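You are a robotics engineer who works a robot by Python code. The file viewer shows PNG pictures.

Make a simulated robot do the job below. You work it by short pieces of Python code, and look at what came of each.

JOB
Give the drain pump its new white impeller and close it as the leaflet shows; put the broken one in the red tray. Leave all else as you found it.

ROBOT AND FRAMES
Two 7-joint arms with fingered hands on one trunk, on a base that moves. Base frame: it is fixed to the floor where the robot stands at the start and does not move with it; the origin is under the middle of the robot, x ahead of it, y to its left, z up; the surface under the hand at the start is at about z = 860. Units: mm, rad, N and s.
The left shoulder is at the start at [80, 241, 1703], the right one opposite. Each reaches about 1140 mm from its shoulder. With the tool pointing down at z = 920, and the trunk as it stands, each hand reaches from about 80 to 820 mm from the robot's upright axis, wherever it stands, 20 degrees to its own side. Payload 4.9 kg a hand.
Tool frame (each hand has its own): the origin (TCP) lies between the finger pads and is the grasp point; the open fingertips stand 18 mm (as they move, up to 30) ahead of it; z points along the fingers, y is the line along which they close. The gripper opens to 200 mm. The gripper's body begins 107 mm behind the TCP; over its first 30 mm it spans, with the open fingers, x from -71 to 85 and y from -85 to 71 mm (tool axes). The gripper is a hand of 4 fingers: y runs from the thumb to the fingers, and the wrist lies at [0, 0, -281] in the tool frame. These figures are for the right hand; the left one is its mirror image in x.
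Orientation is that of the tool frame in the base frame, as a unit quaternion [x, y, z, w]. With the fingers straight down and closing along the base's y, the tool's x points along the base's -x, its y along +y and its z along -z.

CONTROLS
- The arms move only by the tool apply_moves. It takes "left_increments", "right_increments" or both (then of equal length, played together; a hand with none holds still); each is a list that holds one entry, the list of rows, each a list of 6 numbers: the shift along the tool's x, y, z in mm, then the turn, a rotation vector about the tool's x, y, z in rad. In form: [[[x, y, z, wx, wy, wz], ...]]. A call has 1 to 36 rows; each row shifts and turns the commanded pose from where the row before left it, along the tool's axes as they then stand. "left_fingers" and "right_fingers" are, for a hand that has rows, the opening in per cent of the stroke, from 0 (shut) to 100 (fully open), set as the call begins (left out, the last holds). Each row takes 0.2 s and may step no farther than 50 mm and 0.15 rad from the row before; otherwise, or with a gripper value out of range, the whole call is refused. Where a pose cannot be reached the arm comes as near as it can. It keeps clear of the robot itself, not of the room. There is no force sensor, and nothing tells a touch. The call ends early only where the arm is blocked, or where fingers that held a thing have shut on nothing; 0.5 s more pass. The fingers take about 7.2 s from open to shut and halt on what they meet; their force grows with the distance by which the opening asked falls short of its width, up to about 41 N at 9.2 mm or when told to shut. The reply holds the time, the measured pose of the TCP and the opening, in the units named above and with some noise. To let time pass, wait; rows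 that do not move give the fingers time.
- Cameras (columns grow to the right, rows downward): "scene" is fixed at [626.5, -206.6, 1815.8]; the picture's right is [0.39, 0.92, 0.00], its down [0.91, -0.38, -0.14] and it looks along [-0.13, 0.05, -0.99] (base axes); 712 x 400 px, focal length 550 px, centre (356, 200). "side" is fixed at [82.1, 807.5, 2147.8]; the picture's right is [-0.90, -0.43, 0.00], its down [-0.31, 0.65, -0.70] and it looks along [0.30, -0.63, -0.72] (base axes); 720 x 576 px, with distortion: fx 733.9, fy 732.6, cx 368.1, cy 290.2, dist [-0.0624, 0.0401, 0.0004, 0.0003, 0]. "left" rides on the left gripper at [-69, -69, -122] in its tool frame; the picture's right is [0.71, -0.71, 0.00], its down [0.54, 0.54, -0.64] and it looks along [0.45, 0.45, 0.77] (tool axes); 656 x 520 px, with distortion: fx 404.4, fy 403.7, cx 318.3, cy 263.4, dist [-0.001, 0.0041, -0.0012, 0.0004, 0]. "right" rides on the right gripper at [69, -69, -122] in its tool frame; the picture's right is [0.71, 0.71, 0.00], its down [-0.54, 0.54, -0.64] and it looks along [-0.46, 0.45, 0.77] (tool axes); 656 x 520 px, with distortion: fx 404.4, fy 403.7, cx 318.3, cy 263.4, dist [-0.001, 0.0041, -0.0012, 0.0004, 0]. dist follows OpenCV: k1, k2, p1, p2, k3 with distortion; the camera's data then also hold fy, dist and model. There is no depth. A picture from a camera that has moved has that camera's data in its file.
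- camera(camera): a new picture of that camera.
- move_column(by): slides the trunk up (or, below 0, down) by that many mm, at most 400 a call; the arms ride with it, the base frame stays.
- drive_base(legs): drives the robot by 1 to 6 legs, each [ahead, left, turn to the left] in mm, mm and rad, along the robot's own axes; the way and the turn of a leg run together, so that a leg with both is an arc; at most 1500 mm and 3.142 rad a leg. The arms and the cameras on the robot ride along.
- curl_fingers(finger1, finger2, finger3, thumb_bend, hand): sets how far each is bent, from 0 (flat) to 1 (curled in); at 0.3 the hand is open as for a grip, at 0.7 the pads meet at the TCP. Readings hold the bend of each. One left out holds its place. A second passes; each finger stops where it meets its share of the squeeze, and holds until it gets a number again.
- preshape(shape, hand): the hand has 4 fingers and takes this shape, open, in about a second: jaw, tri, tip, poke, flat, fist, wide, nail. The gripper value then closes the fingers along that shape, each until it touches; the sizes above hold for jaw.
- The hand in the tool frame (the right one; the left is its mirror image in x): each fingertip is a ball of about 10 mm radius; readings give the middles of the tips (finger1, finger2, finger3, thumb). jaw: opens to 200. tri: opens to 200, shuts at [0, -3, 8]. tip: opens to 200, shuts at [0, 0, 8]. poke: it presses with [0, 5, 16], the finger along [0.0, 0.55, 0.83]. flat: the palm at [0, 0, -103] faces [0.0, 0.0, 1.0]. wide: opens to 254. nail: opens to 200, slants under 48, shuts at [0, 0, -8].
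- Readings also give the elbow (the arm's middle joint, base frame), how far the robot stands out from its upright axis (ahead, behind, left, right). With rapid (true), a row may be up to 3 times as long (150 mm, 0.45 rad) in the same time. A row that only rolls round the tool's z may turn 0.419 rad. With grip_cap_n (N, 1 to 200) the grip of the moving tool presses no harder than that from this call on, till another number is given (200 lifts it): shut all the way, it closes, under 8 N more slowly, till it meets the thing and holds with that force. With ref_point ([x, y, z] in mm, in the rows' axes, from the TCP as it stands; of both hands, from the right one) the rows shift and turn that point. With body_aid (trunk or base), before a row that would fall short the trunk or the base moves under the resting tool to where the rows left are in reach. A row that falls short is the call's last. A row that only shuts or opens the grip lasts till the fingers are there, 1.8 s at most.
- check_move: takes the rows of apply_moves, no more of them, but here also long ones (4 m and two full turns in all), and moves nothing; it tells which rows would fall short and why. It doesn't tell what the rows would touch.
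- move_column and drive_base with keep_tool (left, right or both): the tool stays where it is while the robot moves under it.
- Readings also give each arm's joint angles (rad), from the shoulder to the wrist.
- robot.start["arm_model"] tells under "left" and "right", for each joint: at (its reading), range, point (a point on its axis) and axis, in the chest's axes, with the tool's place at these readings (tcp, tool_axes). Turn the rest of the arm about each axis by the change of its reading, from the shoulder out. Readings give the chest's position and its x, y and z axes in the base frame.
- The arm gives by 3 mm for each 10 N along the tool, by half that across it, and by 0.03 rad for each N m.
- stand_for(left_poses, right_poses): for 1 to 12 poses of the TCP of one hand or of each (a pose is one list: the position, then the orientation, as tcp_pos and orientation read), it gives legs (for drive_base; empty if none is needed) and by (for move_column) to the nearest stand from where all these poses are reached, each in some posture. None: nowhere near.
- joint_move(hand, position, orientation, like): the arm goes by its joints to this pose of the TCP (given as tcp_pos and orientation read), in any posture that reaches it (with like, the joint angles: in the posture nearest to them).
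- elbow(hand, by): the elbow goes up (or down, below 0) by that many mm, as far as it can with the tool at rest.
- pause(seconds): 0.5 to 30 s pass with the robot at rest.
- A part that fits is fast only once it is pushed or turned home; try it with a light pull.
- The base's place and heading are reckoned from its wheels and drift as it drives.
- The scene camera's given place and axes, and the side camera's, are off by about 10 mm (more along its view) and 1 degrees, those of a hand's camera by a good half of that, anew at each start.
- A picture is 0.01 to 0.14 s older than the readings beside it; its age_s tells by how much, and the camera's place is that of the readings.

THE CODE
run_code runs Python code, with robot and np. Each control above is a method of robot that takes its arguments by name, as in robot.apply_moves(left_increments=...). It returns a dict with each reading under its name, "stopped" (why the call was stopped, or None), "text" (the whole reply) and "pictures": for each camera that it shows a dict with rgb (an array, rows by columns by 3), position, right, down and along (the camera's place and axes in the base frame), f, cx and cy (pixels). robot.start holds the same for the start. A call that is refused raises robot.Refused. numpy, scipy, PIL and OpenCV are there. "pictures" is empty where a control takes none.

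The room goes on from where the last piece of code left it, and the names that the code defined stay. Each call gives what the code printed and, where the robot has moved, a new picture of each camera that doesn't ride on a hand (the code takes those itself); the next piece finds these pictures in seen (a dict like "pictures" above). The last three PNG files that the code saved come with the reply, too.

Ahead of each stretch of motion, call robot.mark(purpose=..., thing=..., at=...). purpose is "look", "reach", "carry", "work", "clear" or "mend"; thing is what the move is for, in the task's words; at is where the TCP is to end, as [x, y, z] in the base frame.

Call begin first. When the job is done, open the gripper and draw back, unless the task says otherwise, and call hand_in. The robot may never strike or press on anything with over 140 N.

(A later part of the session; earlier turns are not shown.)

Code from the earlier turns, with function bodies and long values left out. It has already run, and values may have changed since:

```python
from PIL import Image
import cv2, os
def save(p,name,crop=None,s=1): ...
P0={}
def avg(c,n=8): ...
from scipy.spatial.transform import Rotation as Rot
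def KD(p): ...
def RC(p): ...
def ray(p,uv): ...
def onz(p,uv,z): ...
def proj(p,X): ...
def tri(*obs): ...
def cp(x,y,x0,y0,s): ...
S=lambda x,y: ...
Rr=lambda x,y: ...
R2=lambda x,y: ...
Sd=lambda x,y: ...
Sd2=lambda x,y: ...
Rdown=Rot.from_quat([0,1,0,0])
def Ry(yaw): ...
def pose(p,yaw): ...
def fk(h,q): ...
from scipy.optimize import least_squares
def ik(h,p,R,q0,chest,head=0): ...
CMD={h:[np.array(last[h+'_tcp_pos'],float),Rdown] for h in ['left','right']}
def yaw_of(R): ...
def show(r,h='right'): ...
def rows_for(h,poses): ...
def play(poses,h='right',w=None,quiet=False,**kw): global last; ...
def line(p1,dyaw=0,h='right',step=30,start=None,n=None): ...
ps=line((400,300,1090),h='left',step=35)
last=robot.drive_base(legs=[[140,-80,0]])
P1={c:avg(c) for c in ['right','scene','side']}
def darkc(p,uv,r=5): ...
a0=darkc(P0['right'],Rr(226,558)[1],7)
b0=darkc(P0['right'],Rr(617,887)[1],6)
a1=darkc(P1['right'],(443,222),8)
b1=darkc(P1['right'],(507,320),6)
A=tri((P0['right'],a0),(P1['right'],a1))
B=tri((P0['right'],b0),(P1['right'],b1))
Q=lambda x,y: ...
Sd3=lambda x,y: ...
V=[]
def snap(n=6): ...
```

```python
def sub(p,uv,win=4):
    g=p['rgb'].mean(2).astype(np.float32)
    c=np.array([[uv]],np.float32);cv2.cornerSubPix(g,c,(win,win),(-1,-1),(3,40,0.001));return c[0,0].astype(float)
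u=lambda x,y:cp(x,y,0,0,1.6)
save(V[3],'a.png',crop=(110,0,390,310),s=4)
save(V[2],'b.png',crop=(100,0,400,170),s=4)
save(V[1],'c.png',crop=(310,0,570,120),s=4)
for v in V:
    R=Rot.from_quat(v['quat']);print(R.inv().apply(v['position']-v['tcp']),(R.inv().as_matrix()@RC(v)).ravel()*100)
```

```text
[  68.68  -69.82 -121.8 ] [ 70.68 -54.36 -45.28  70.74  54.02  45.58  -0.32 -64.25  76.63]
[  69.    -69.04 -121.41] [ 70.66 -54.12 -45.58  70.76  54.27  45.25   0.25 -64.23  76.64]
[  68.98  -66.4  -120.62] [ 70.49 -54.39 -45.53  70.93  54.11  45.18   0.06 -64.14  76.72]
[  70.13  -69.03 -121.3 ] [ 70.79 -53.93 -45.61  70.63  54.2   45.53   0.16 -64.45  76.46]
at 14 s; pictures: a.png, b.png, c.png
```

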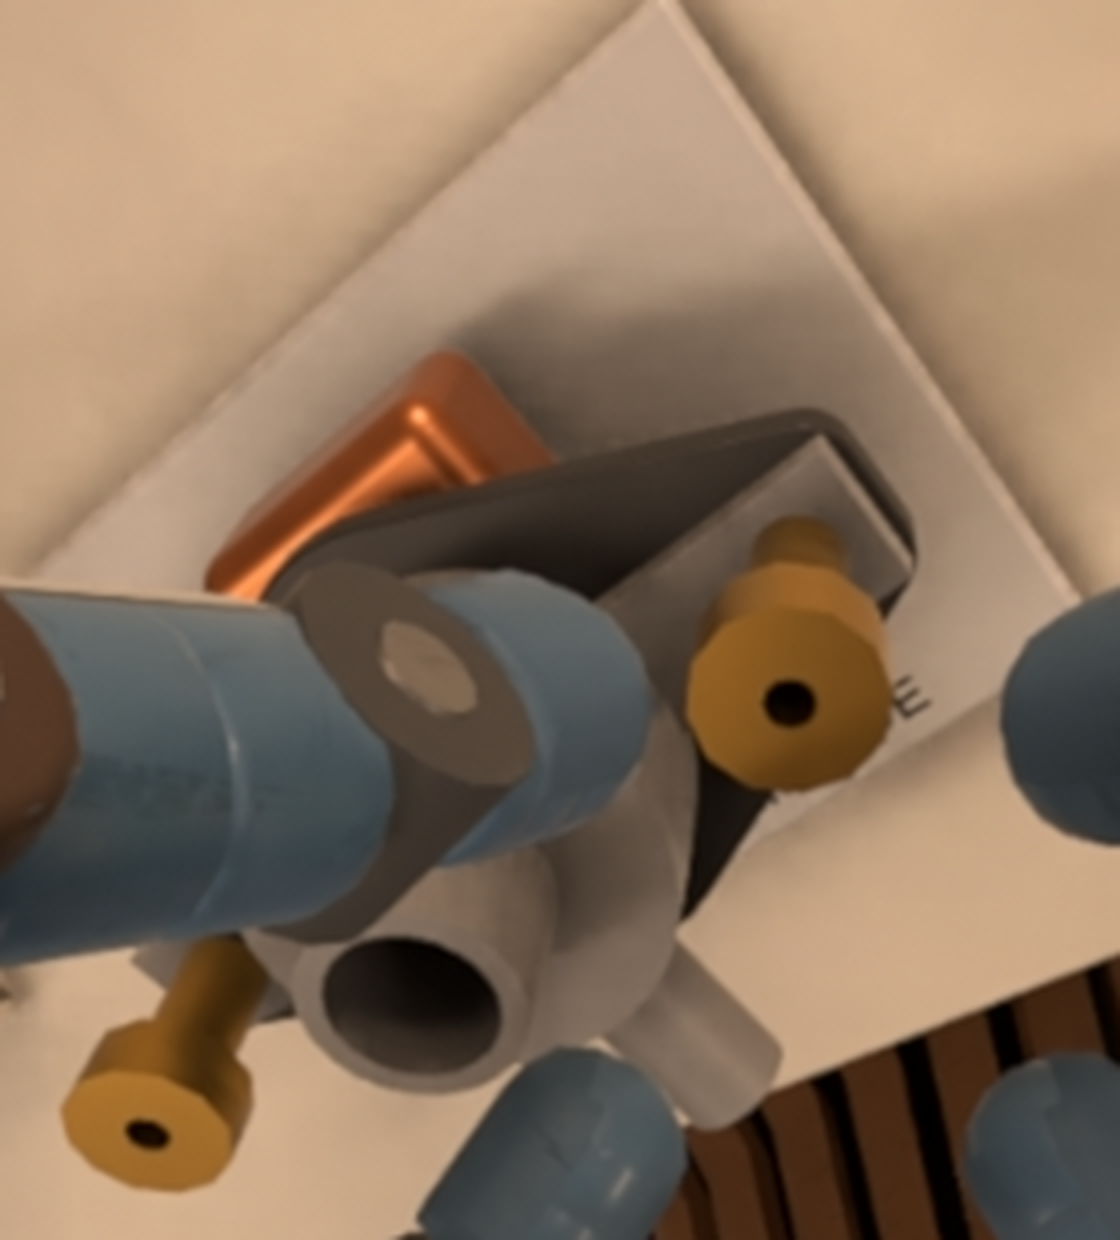

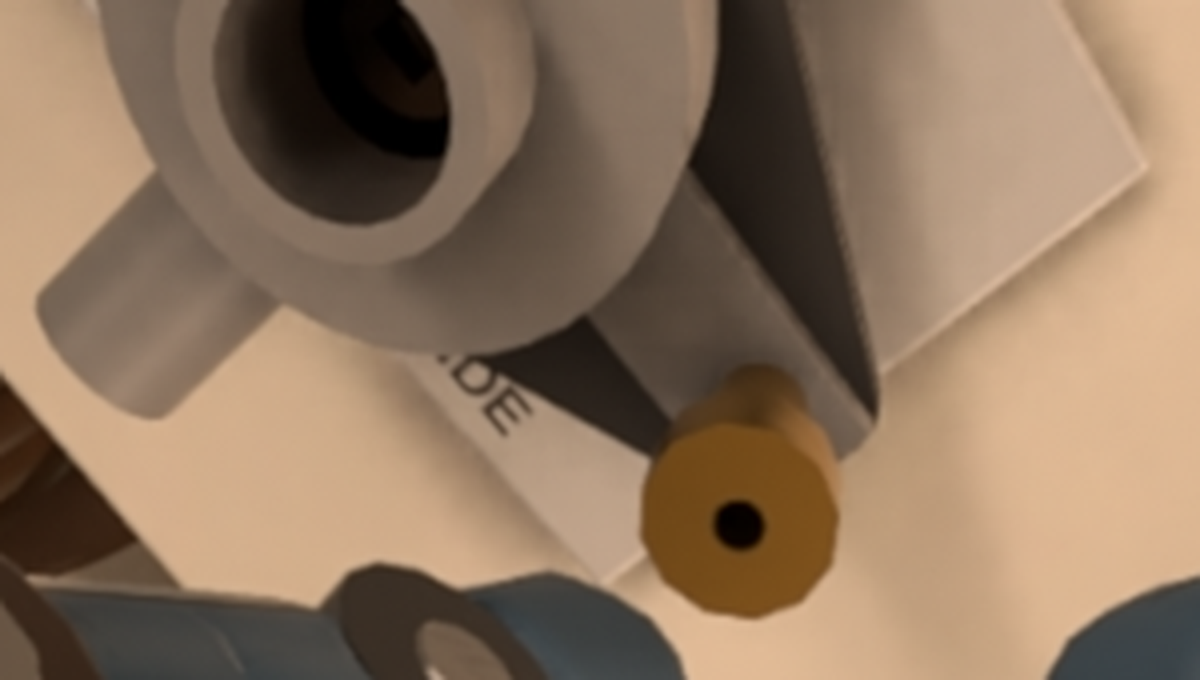

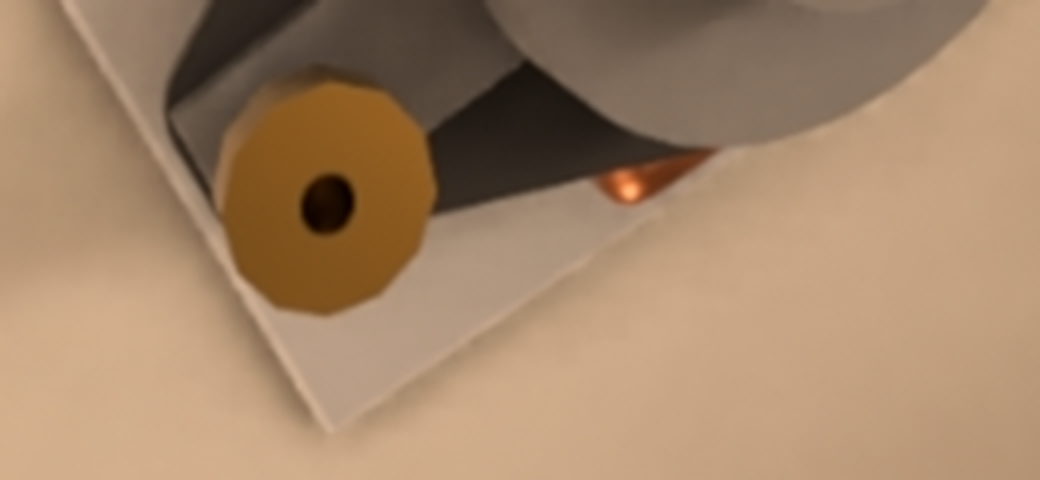

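```python
Mt=np.array([69,-69,-121.6]);MR=np.array([[.7071,-.5416,-.4546],[.7071,.5416,.4546],[0,-.6428,.7660]]);u_,s_,v_=np.linalg.svd(MR);MR=u_@v_
def toolpose(p):
    R=RC(p)@MR.T;t=np.array(p['position'])-R@Mt
    if 'tcp' in p:
        R=Rot.from_matrix([R,Rot.from_quat(p['quat']).as_matrix()]).mean().as_matrix();t=(t+p['tcp'])/2
    return t,R
for v in V: 
    R=RC(v)@MR.T;print(np.array(v['position'])-R@Mt,v['tcp'],v['cmd'][0],R[:2,2]*1000)
c0=lambda x,y:cp(x,y,160,130,4);c1=lambda x,y:cp(x,y,335,85,4);c2=lambda x,y:cp(x,y,310,0,4);c3=lambda x,y:cp(x,y,100,0,4);c4=lambda x,y:cp(x,y,110,0,4)
views={'p0':P0['right'],0:V[0],1:V[1],2:V[2],3:V[3]}
OBS={'A':{'p0':a0,0:a1,1:darkc(V[1],c2(328,204),12),2:darkc(V[2],c3(739,525),11),3:darkc(V[3],c4(789,703),11)},
'B':{'p0':b0,0:b1,3:darkc(V[3],c4(148,1133),9)},
'I':{'p0':c0(434,791),0:c1(601,820),3:c4(412,1005)},
'p1':{'p0':c0(450,73),0:c1(553,48),2:c3(605,585)},
'p3':{'p0':c0(73,353),0:c1(49,378),1:c2(330,431),2:c3(1147,166)},
'en':{'p0':c0(266,353),0:c1(405,341),1:c2(171,117),3:c4(912,565)},
'ef':{'p0':c0(190,411),0:c1(298,402),2:c3(876,420),3:c4(821,436)},
'imp':{'p0':R2(515,762)[1],0:darkc(V[0],(252.5,350),4)},
'mat':{'p0':R2(1008,945)[1],0:u(569,644)},
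'mat2':{0:u(217,237),2:u(1029,134)}}
def cam_of(t,R,m,p):
    Rc=R@MR@Rot.from_rotvec(m[3:]).as_matrix();q=dict(p);q['position']=t+R@(Mt+m[:3]);q['right'],q['down'],q['along']=Rc.T;return q
def BA(extra=None):
    vk=list(views);pk=list(OBS);TP={k:toolpose(views[k]) for k in vk}
    X0=[tri(*[(views[k],uv) for k,uv in OBS[n].items()])[0] for n in pk]
    def un(x):
        m=x[:6];d=x[6:6+6*len(vk)].reshape(-1,6);X=x[6+6*len(vk):].reshape(-1,3)
        C={k:cam_of(TP[k][0]+d[i,:3],Rot.from_rotvec(d[i,3:]).as_matrix()@TP[k][1],m,views[k]) for i,k in enumerate(vk)};return m,d,X,C
    def f(x):
        m,d,X,C=un(x);r=[m[:3]/5,m[3:]/0.01]
        for i,k in enumerate(vk): r.append(d[i]/([5,5,.7,.002,.002,.01] if k=='p0' else [.6,.6,.6,.002,.002,.002]))
        for j,n in enumerate(pk):
            for k,uv in OBS[n].items(): r.append((proj(C[k],X[j])[0]-uv)/(0.25 if n in 'AB' else 0.6))
        if extra: r.append(extra(m))
        return np.concatenate(r)
    s=least_squares(f,np.r_[np.zeros(6+6*len(vk)),np.ravel(X0)],x_scale='jac',loss='soft_l1')
    m,d,X,C=un(s.x);cov=np.sqrt(np.diag(np.linalg.inv(s.jac.T@s.jac)))
    print('cost',s.cost,'mount',m[:3],m[3:]*1000,'+-',cov[:3],cov[3:6]*1000);print(d*[1,1,1,1000,1000,1000])
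    for j,n in enumerate(pk): print(n,X[j],cov[6+6*len(vk)+3*j:][:3])
    return m,dict(zip(pk,X)),C
m,X,C=BA()
def circ(c,r,n=48): a=np.linspace(0,2*np.pi,n);return np.array(c)+np.c_[r*np.cos(a),r*np.sin(a),0*a]
def overlay(p,curves,name,crop=None,s=2,balls=[]):
    crop=crop or (0,0,p['rgb'].shape[1],p['rgb'].shape[0])
    im=np.array(Image.fromarray(p['rgb'].astype(np.uint8)).crop(crop).resize((int((crop[2]-crop[0])*s),int((crop[3]-crop[1])*s)),Image.LANCZOS))
    curves=list(curves)
    for b,r in balls:
        d=b-p['position'];d/=np.linalg.norm(d);e1=np.cross(d,[1,0,0.]);e1/=np.linalg.norm(e1);e2=np.cross(d,e1);a=np.linspace(0,2*np.pi,40)
        curves.append(b+r*(np.outer(np.cos(a),e1)+np.outer(np.sin(a),e2)))
    for i,c in enumerate(curves):
        q=(proj(p,c)+0.5-crop[:2])*s-0.5;cv2.polylines(im,[(q*16).astype(np.int32)],False,[(0,255,0),(255,0,255),(0,255,255),(255,60,60)][i%4],1,cv2.LINE_AA,4)
    Image.fromarray(im).save(name)
ct=cam_of(np.zeros(3),np.eye(3),m,V[2])
overlay(ct,[],'a.png',(180,110,460,370),4,[(np.array(t,float),10) for t in [(35.5,0,7.8),(0,35.5,7.8),(-35.5,0,7.8),(0,-35.5,7.8)]])
print(V[2]['tips'],V[1]['tips'])
```

```text
[ 573.83 -545.22 1070.15] [ 573.8 -544.6 1070. ] [ 573. -546. 1070.] [-4.63  3.9 ]
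[ 564.44 -503.7  1056.24] [ 564.8 -503.5 1056.5] [ 566. -505. 1055.] [-5.06 -1.25]
[ 555.97 -469.57 1039.63] [ 556.1 -467.4 1040.8] [ 558. -470. 1040.] [-5.06  1.76]
[ 550.01 -448.19 1020.4 ] [ 550.1 -447.3 1020.5] [ 552. -450. 1020.] [-1.75  4.05]
cost 7.98011252519763 mount [-2.56  4.11  0.03] [ 3.45 -2.57 -6.96] +- [1.03 1.19 5.  ] [3.46 5.24 6.3 ]
[[-0.59  2.74  0.2   0.49 -0.13  2.85]
 [-0.18 -0.21 -0.48 -1.26  0.55 -0.34]
 [ 0.41  0.03  0.07  0.13 -0.56 -0.27]
 [-0.21  0.1  -0.1  -0.18  0.32  0.18]
 [ 0.04  0.04  0.29  0.23 -0.46  0.43]]
A [ 554.99 -445.42  967.94] [0.51 0.59 5.45]
B [ 572.5  -326.75  967.09] [1.37 2.   5.54]
I [ 563.76 -385.97  980.97] [0.94 1.32 5.45]
p1 [ 494.22 -456.48  870.43] [0.88 0.83 6.01]
p3 [ 610.77 -472.85  870.21] [0.76 0.64 6.03]
en [ 542.63 -455.61  923.71] [0.54 0.57 5.69]
ef [ 564.34 -458.65  922.94] [0.54 0.55 5.75]
imp [ 828.23 -395.98  895.44] [5.05 3.47 6.8 ]
mat [ 849.36 -188.97  863.15] [6.54 7.21 7.73]
mat2 [ 718.76 -617.99  866.48] [2.1  1.92 6.06]
[[ 35.    0.1   7.6]
 [ -0.2  35.1   7.9]
 [-34.6  -0.1   7.6]
 [  0.4 -36.2   7.7]] [[ 31.3  -0.4   6.9]
 [  0.5  31.    7.3]
 [-31.   -0.3   6.9]
 [  0.2 -33.6   7.3]]
at 14 s; pictures: a.png
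```

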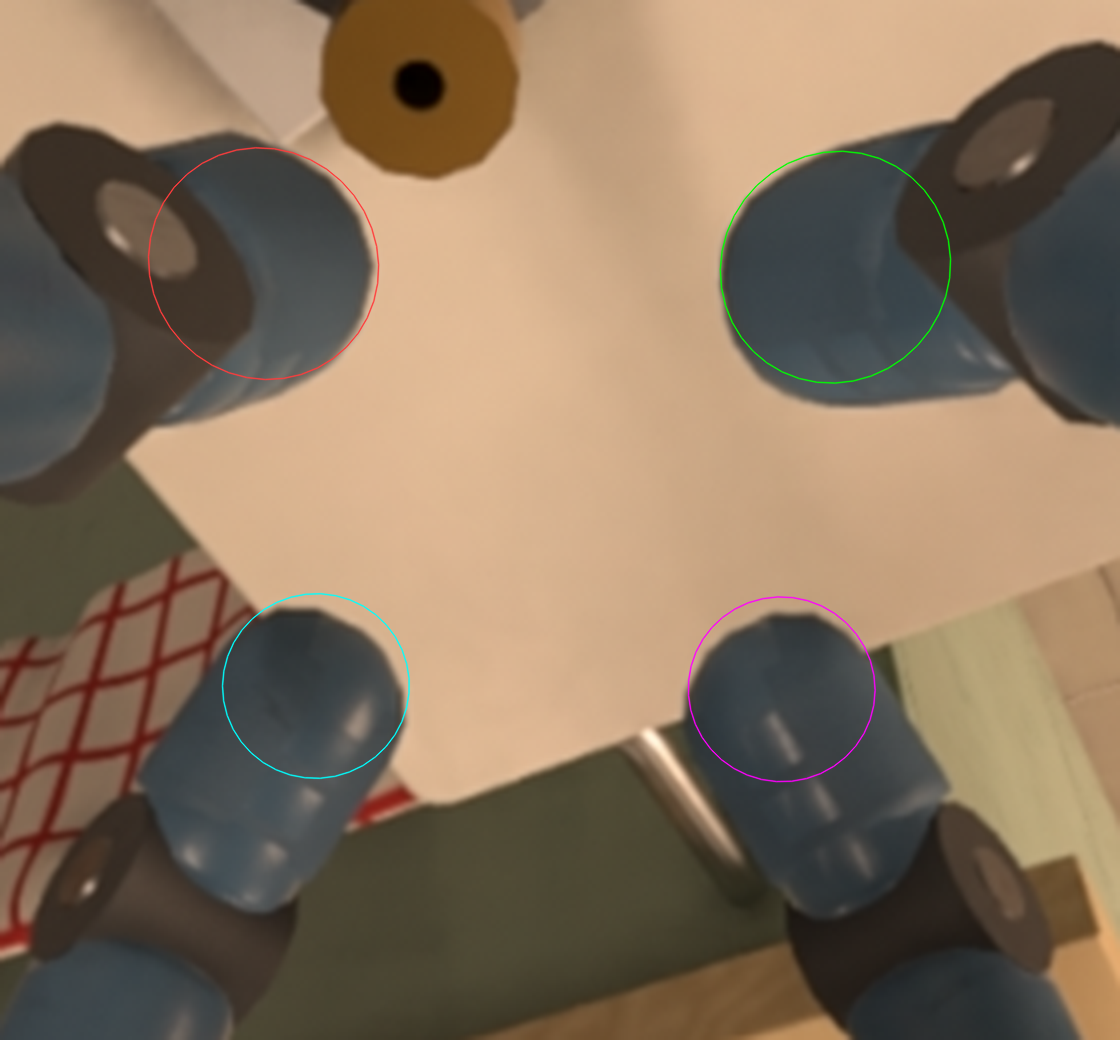

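```python
tipobs=[((35.3,0,7.8),cp(842,278,180,110,4)),((0,35.3,7.8),cp(783,705,180,110,4)),((-35,0,7.8),cp(311,698,180,110,4)),((0,-36,7.8),cp(258,272,180,110,4)),((0,109,8),u(747,583)),((-109,0,8),u(262,578))]
def extra(m):
    ct=cam_of(np.zeros(3),np.eye(3),m,V[2]);return np.concatenate([(proj(ct,a)[0]-b)/1.5 for a,b in tipobs])
m,X,C=BA(extra);print(extra(m))
ez=np.array([0,0,1.])
def model(A,B,I):
    L=[]
    for N in (A,B): L+=[circ(N,12.3),circ(N-14*ez,12.3),circ(N-44*ez,7)]
    L+=[circ(I,15),circ(I-22*ez,15),circ(I-22*ez,32),circ(I-58*ez,32)]
    return L
overlay(C['p0'],model(X['A'],X['B'],X['I']),'a.png',(180,190,350,370),6)
overlay(C[0],model(X['A'],X['B'],X['I']),'b.png',(385,155,565,340),6)
overlay(C[3],model(X['A'],X['B'],X['I']),'c.png',(110,80,360,310),4)
```

```text
cost 10.90169768695769 mount [-3.68  4.48  3.53] [  5.41   1.52 -11.8 ] +- [0.6  0.71 0.82] [3.22 3.27 3.69]
[[-0.19  1.7   0.23  0.7  -0.08  2.38]
 [-0.02 -0.08 -0.42 -1.28  0.28 -0.5 ]
 [ 0.27  0.2   0.05  0.13 -0.61 -0.26]
 [-0.22  0.14 -0.12 -0.18  0.47  0.21]
 [-0.02 -0.31  0.28  0.21 -0.42  0.37]]
A [ 554.71 -445.67  965.24] [0.41 0.45 1.14]
B [ 571.39 -327.55  964.25] [0.83 1.37 1.45]
I [ 563.06 -386.5   978.15] [0.63 0.95 1.28]
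p1 [ 494.26 -457.02  867.83] [0.7  0.62 2.07]
p3 [ 610.47 -472.6   867.47] [0.62 0.56 2.2 ]
en [ 542.47 -455.86  921.06] [0.47 0.48 1.58]
ef [ 564.11 -458.77  920.32] [0.49 0.51 1.71]
imp [ 826.37 -394.87  892.57] [4.29 2.95 3.79]
mat [ 845.89 -188.94  860.32] [5.39 6.4  5.1 ]
mat2 [ 719.06 -616.6   863.7 ] [1.62 1.22 2.34]
[-0.39  0.95 -0.19  0.39  0.29  0.39 -0.6  -0.08  0.72 -0.99  0.09 -1.26]
at 14 s; pictures: a.png, b.png, c.png
```

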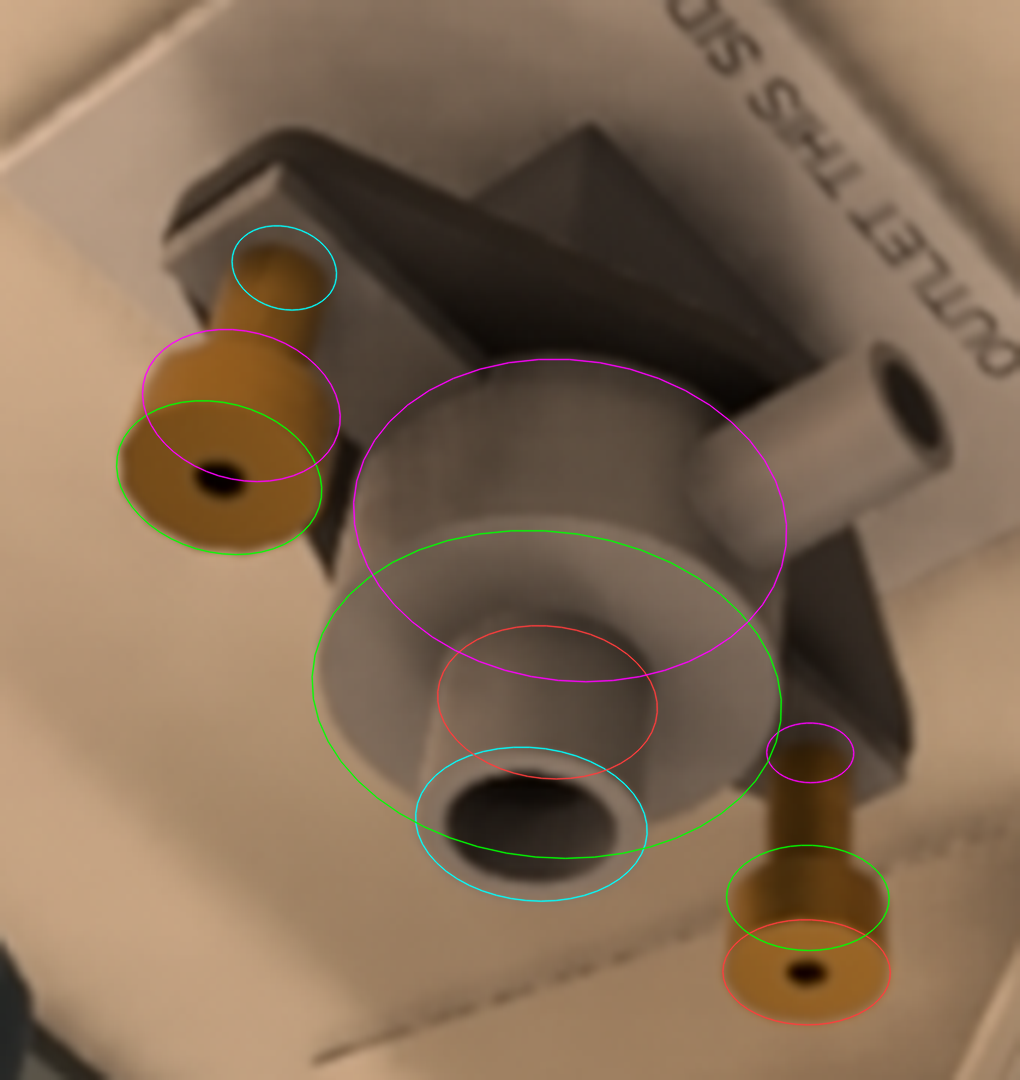

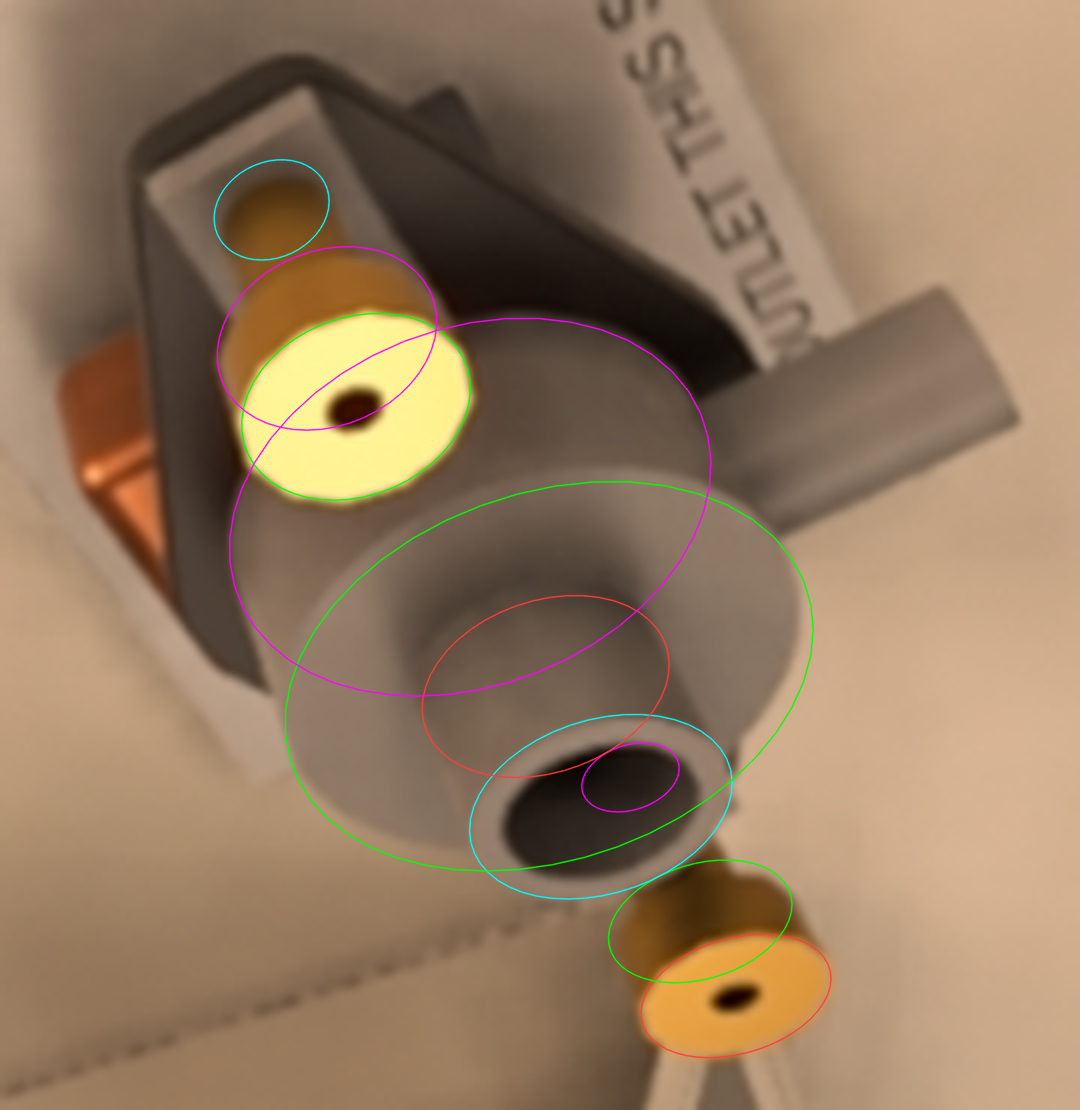

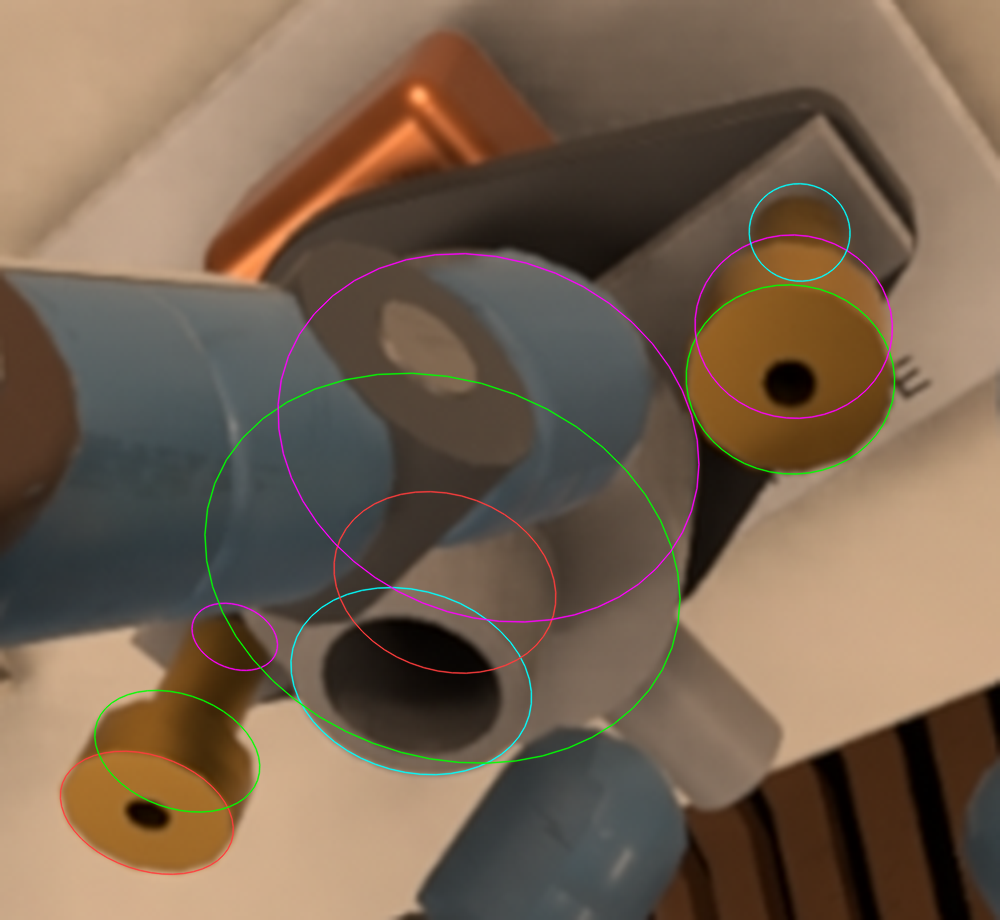

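```python
CMD['right'][0]=CMD['right'][0]+[-2,2,0.3]
YAW=[-4.71]
def go(p,yaw=None,step=30,n=None,**kw):
    dy=0 if yaw is None else yaw-YAW[0]
    ps=line(p,dy,step=step,n=n);YAW[0]+=dy
    return play(ps,**kw)
def hold(n=1,**kw): return play([tuple(CMD['right'])]*n,**kw)
def wc(p): return cam_of(*toolpose(p),m,p)
def tc(p): return cam_of(np.zeros(3),np.eye(3),m,p)
TH=np.arctan2(*(X['B']-X['A'])[[1,0]]);print(TH)
yA=TH-np.pi/4-1.5*np.pi
go((554.7,-445.7,990),yA,w=38)
go((554.7,-445.7,968.5),step=8)
p=snap();print(p['tips'])
h=darkc(p,proj(wc(p),X['A'])[0],14);print(h,onz(wc(p),h,965),onz(tc(p),h,3.5))
overlay(wc(p),[circ(X['A'],12.3)],'a.png',None,1.6)
```

```text
1.4305757127015581
t 15.9 stop None pos [ 554.6 -446.6  988.7] cmd [ 554.7 -445.7  990. ] yaw 2.220 z [-8.  2.] w 38.1 q [ 0.69 -0.23 -0.26  1.93 -0.06 -1.71  2.05]
t 16.9 stop None pos [ 554.  -444.8  968.4] cmd [ 554.7 -445.7  968.5] yaw 2.219 z [-8.  2.] w 37.8 q [ 0.69 -0.23 -0.26  1.88 -0.06 -1.66  2.05]
[[ 28.1   0.4   8.3]
 [ -0.4  27.9   7.6]
 [-27.5  -0.3   8.1]
 [ -0.3 -28.9   8.2]]
[313.74 242.78] [ 555.   -444.21  965.  ] [-0.05 -1.37  3.5 ]
at 17 s; pictures: scene, side, a.png
```

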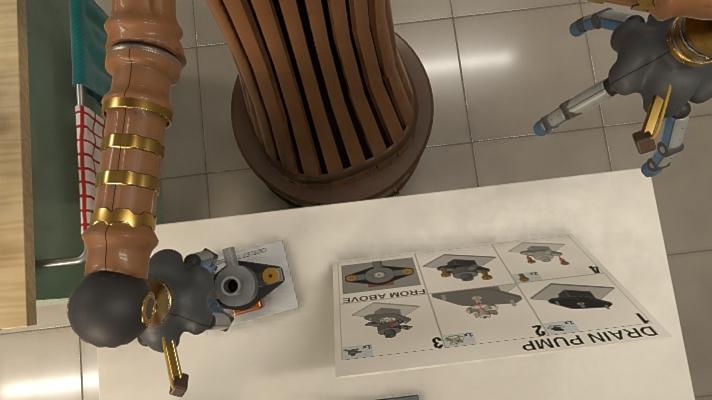

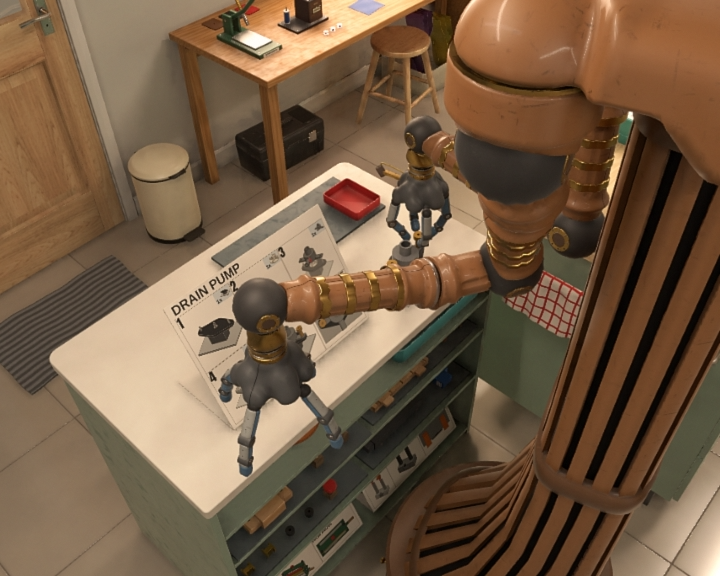

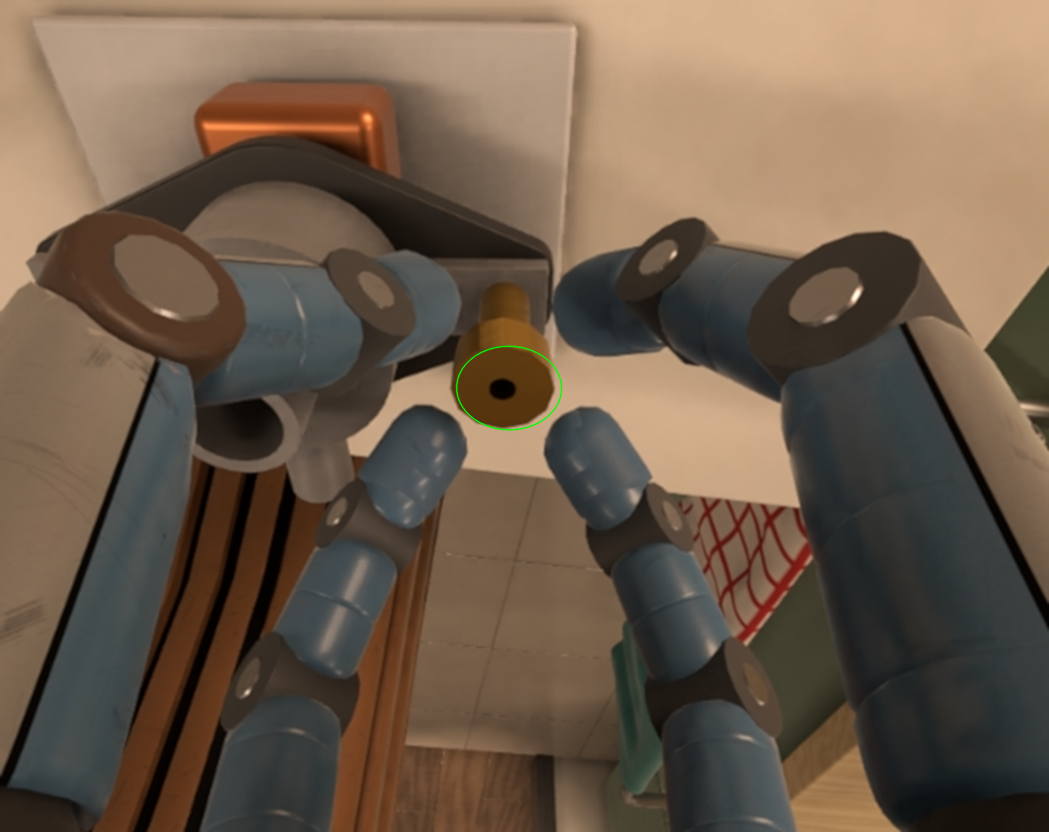

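```python
robot.mark(purpose='work',thing='right brass nut of the drain pump',at=[555,-445,970])
go((555.2,-445.1,968.5),w=0,grip_cap_n=30,n=4)
p=snap();print(p['tips']);save(p,'a.png',(160,60,470,330),3.5)
go((555.2,-445.1,970),yA+0.5,n=5)
p=snap();print(p['tips']);save(p,'b.png',(160,60,470,330),3.5)
for p in V[-2:]:
    h=darkc(p,(314,243),14);print(h,onz(wc(p),h,965),onz(tc(p),h,3.5))
```

```text
t 19.2 stop None pos [ 554.9 -445.5  966.9] cmd [ 555.2 -445.1  968.5] yaw 2.220 z [-7.  4.] w 22.0 q [ 0.69 -0.23 -0.26  1.87 -0.06 -1.66  2.06]
[[ 18.8   0.3   7.1]
 [  0.4  19.7   7.3]
 [-19.3   0.    8.9]
 [  0.3 -19.    7.3]]
t 20.6 stop None pos [ 556.1 -444.6  968.3] cmd [ 555.2 -445.1  970. ] yaw 2.714 z [1. 6.] w 21.5 q [ 0.61 -0.23 -0.2   1.88 -0.04 -1.65  1.57]
[[ 17.    2.7   8. ]
 [ -3.7  18.1   5.8]
 [-18.8  -4.2   6.8]
 [ -0.2 -17.6   6.8]]
[314.89 246.45] [ 555.46 -445.14  965.  ] [-0.96  0.15  3.5 ]
[314.22 247.48] [ 554.71 -444.8   965.  ] [-1.49  0.32  3.5 ]
at 21 s; pictures: scene, side, a.png, b.png
```

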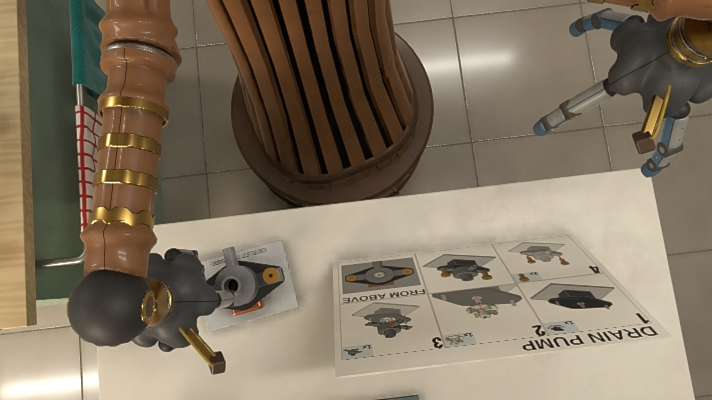

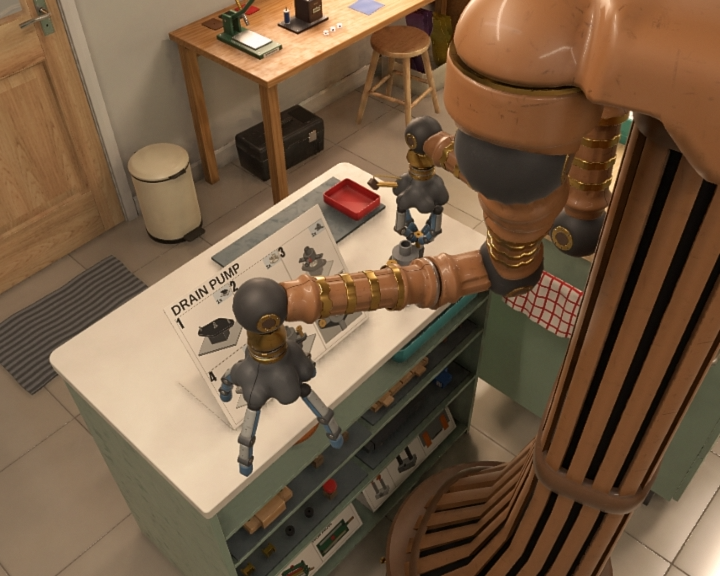

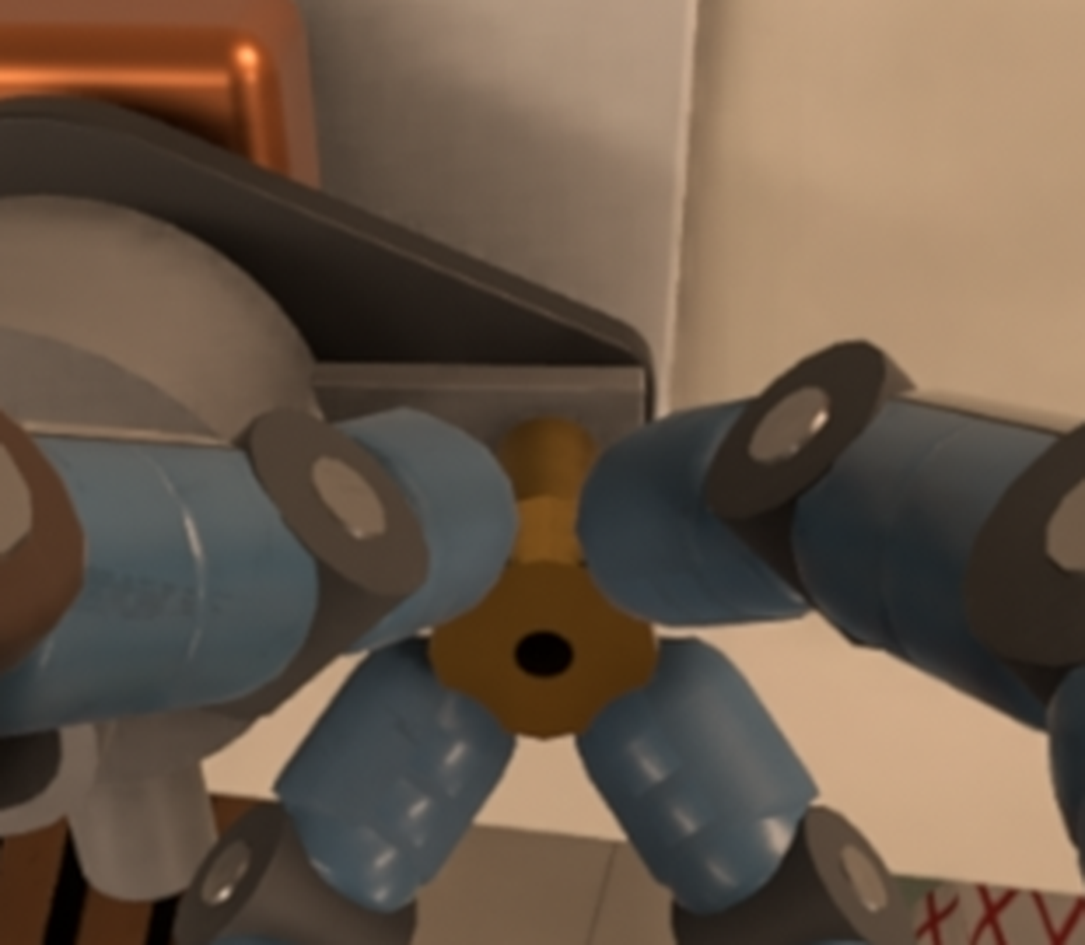

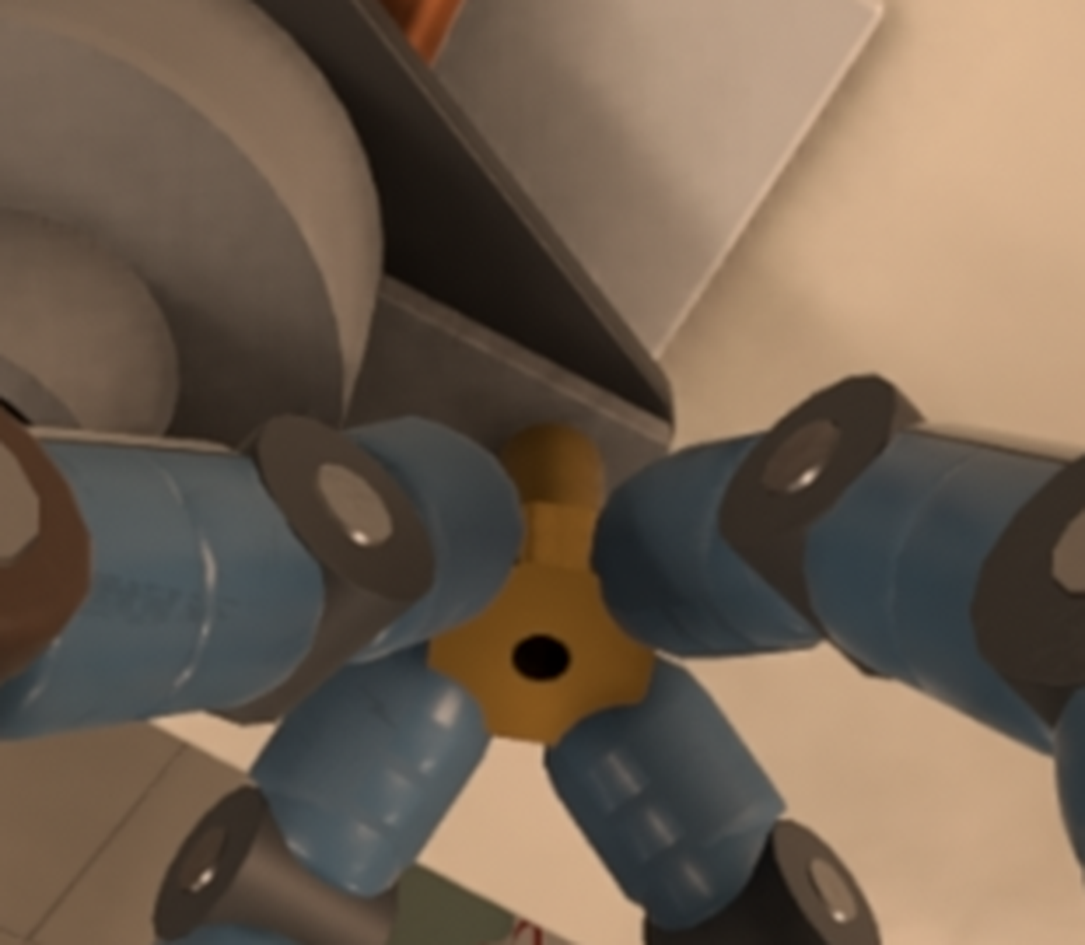

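```python
def rect(p,c,half,z=None,res=20,gain=1.0,ang=0):
    z=c[2] if z is None else z
    g=np.arange(-half,half,1/res);xx,yy=np.meshgrid(g,g)
    ex=np.array([np.cos(ang),np.sin(ang)]);ey=np.array([-np.sin(ang),np.cos(ang)])
    XY=np.array(c[:2])+np.outer(-yy.ravel(),ex)+np.outer(-xx.ravel(),ey)
    q=proj(p,np.c_[XY,np.full(len(XY),z)]).reshape(len(g),len(g),2).astype(np.float32)
    return np.clip(gain*cv2.remap(p['rgb'].astype(np.float32),q[...,0],q[...,1],cv2.INTER_CUBIC),0,255)
save(np.hstack([rect(wc(p),(555,-445,965),16,res=15,gain=1.8) for p in V[-3:]]),'a.png')
sc=avg('scene')
save(np.hstack([P1['scene']['rgb'][225:345,185:310],sc['rgb'][225:345,185:310],np.clip(128+2*(sc['rgb']-P1['scene']['rgb']),0,255)[225:345,185:310]]),'b.png',s=4)
save(np.clip(1.6*np.hstack([p['rgb'][165:285,270:360] for p in V[-3:]]),0,255),'c.png',s=5.5)
print(last['text'])
```

```text
time_s: 20.6
left_tcp_pos: [539.2, 223.4, 1089.2]
left_orientation: [-0.001, 1.0, 0.0, 0.0]
left_gripper_width: 199.9
left_shape: jaw
left_bend: [0.3, 0.3, 0.3, 0.3]
left_fingertips: [[-109.3, 0.4, 7.4], [0.1, 109.8, 8.2], [109.6, -0.3, 8.5], [0.0, -109.1, 7.7]]
left_joint angles: [-1.592, 0.593, 2.225, 2.204, -0.471, -1.787, 0.735]
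left_elbow: [249.3, -68.8, 1319.4]
right_tcp_pos: [556.1, -444.6, 968.3]
right_orientation: [0.977, -0.212, 0.0, -0.003]
right_gripper_width: 21.5
right_shape: jaw
right_bend: [0.68, 0.67, 0.67, 0.65]
right_fingertips: [[17.0, 2.7, 8.0], [-3.7, 18.1, 5.8], [-18.8, -4.2, 6.8], [-0.2, -17.6, 6.8]]
right_joint angles: [0.613, -0.232, -0.199, 1.881, -0.04, -1.653, 1.574]
right_elbow: [171.8, -275.8, 1259.9]
right joints allow a turn about the tool's z of: [1.571, -4.712]
trunk travel left (down, up): [-721.0, 119.0]
robot x, y, heading: [140.7, -82.9, -0.001]
stands out: [535.0, 300.0, 423.0, 437.0]
chest position: [143.5, -81.8, 1702.2]
chest axes: [[1.0, 0.0009, -0.0023], [-0.0009, 1.0, 0.0011], [0.0023, -0.0011, 1.0]]
at 21 s; pictures: a.png, b.png, c.png
```

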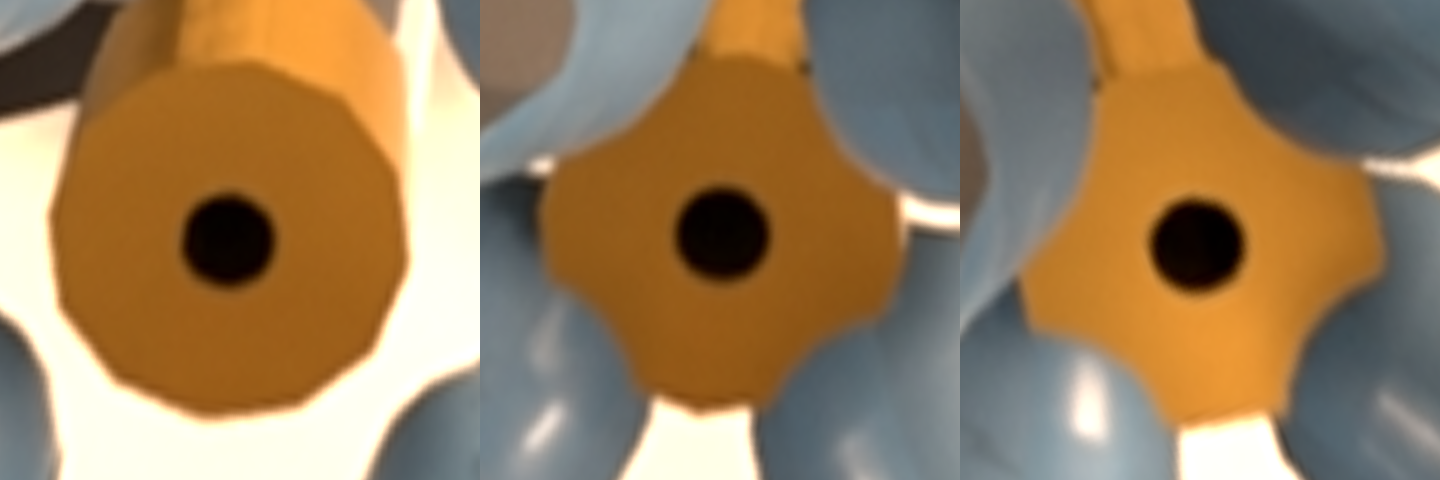

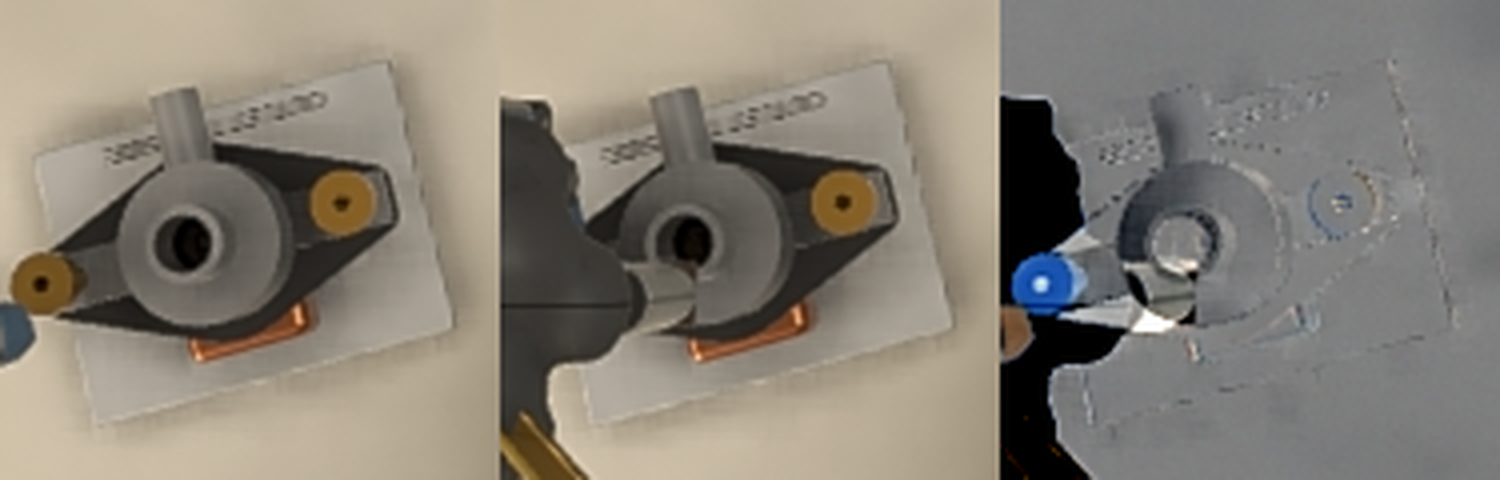

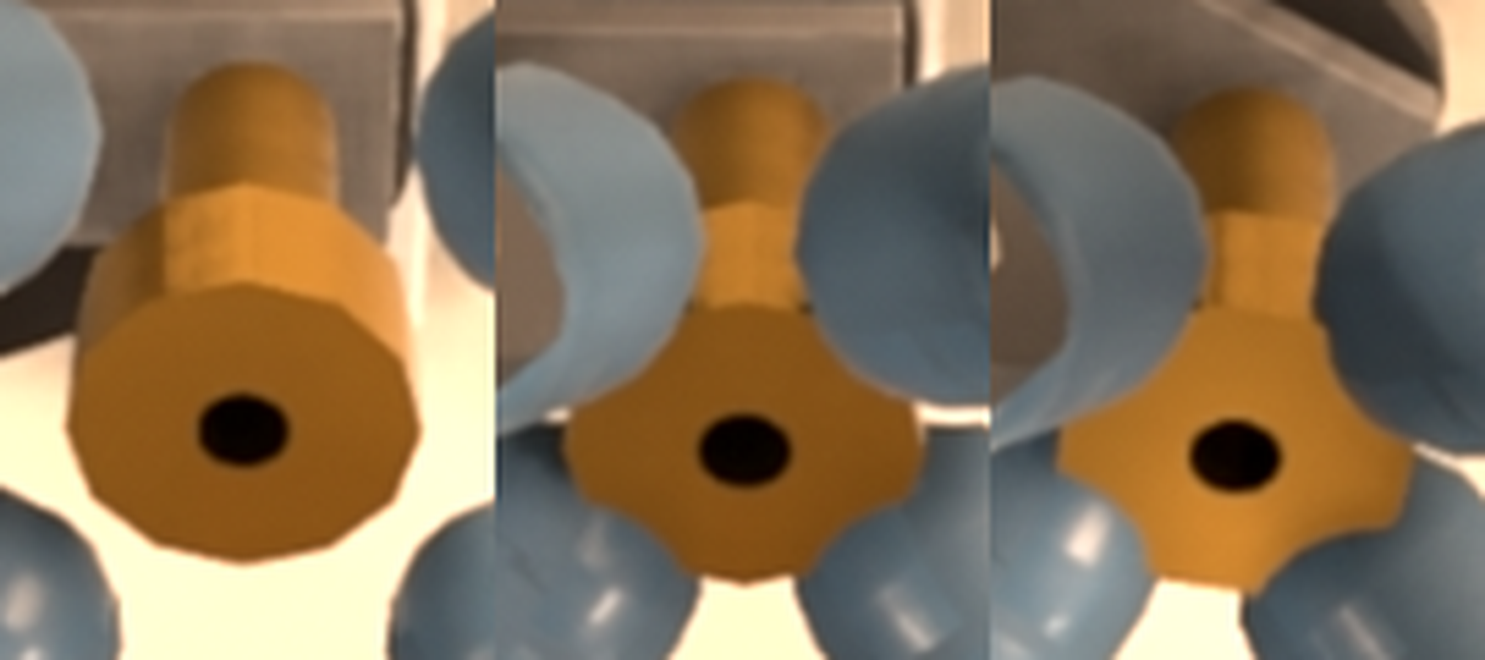

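```python
robot.mark(purpose='work',thing='right brass nut of the drain pump',at=[555,-445,974])
go((555.2,-445.1,974),yA+0.25,n=5)
p=snap();print(p['tips']);save(p,'a.png',(160,60,470,330),3.5)
h=darkc(p,(314,243),14);print(h,onz(wc(p),h,965),onz(tc(p),h,3.5))
def scdiff(name='b.png'):
    sc=avg('scene',4)
    save(np.hstack([sc['rgb'][225:345,185:370],np.clip(128+2*(sc['rgb']-P1['scene']['rgb']),0,255)[225:345,185:370]]),name,s=4);return sc
scdiff();
```

```text
t 22.1 stop None pos [ 554.6 -444.9  972.1] cmd [ 555.2 -445.1  974. ] yaw 2.469 z [-3. -3.] w 19.5 q [ 0.64 -0.23 -0.23  1.89 -0.06 -1.66  1.82]
[[  9.1 -17.6   1.7]
 [ 15.3  15.4   5.1]
 [  2.8  16.2  -4.5]
 [ -0.6 -16.    5.6]]
[328.56 236.24] [ 556.79 -449.92  965.  ] [6.01 0.3  3.5 ]
at 22 s; pictures: scene, side, a.png, b.png
```

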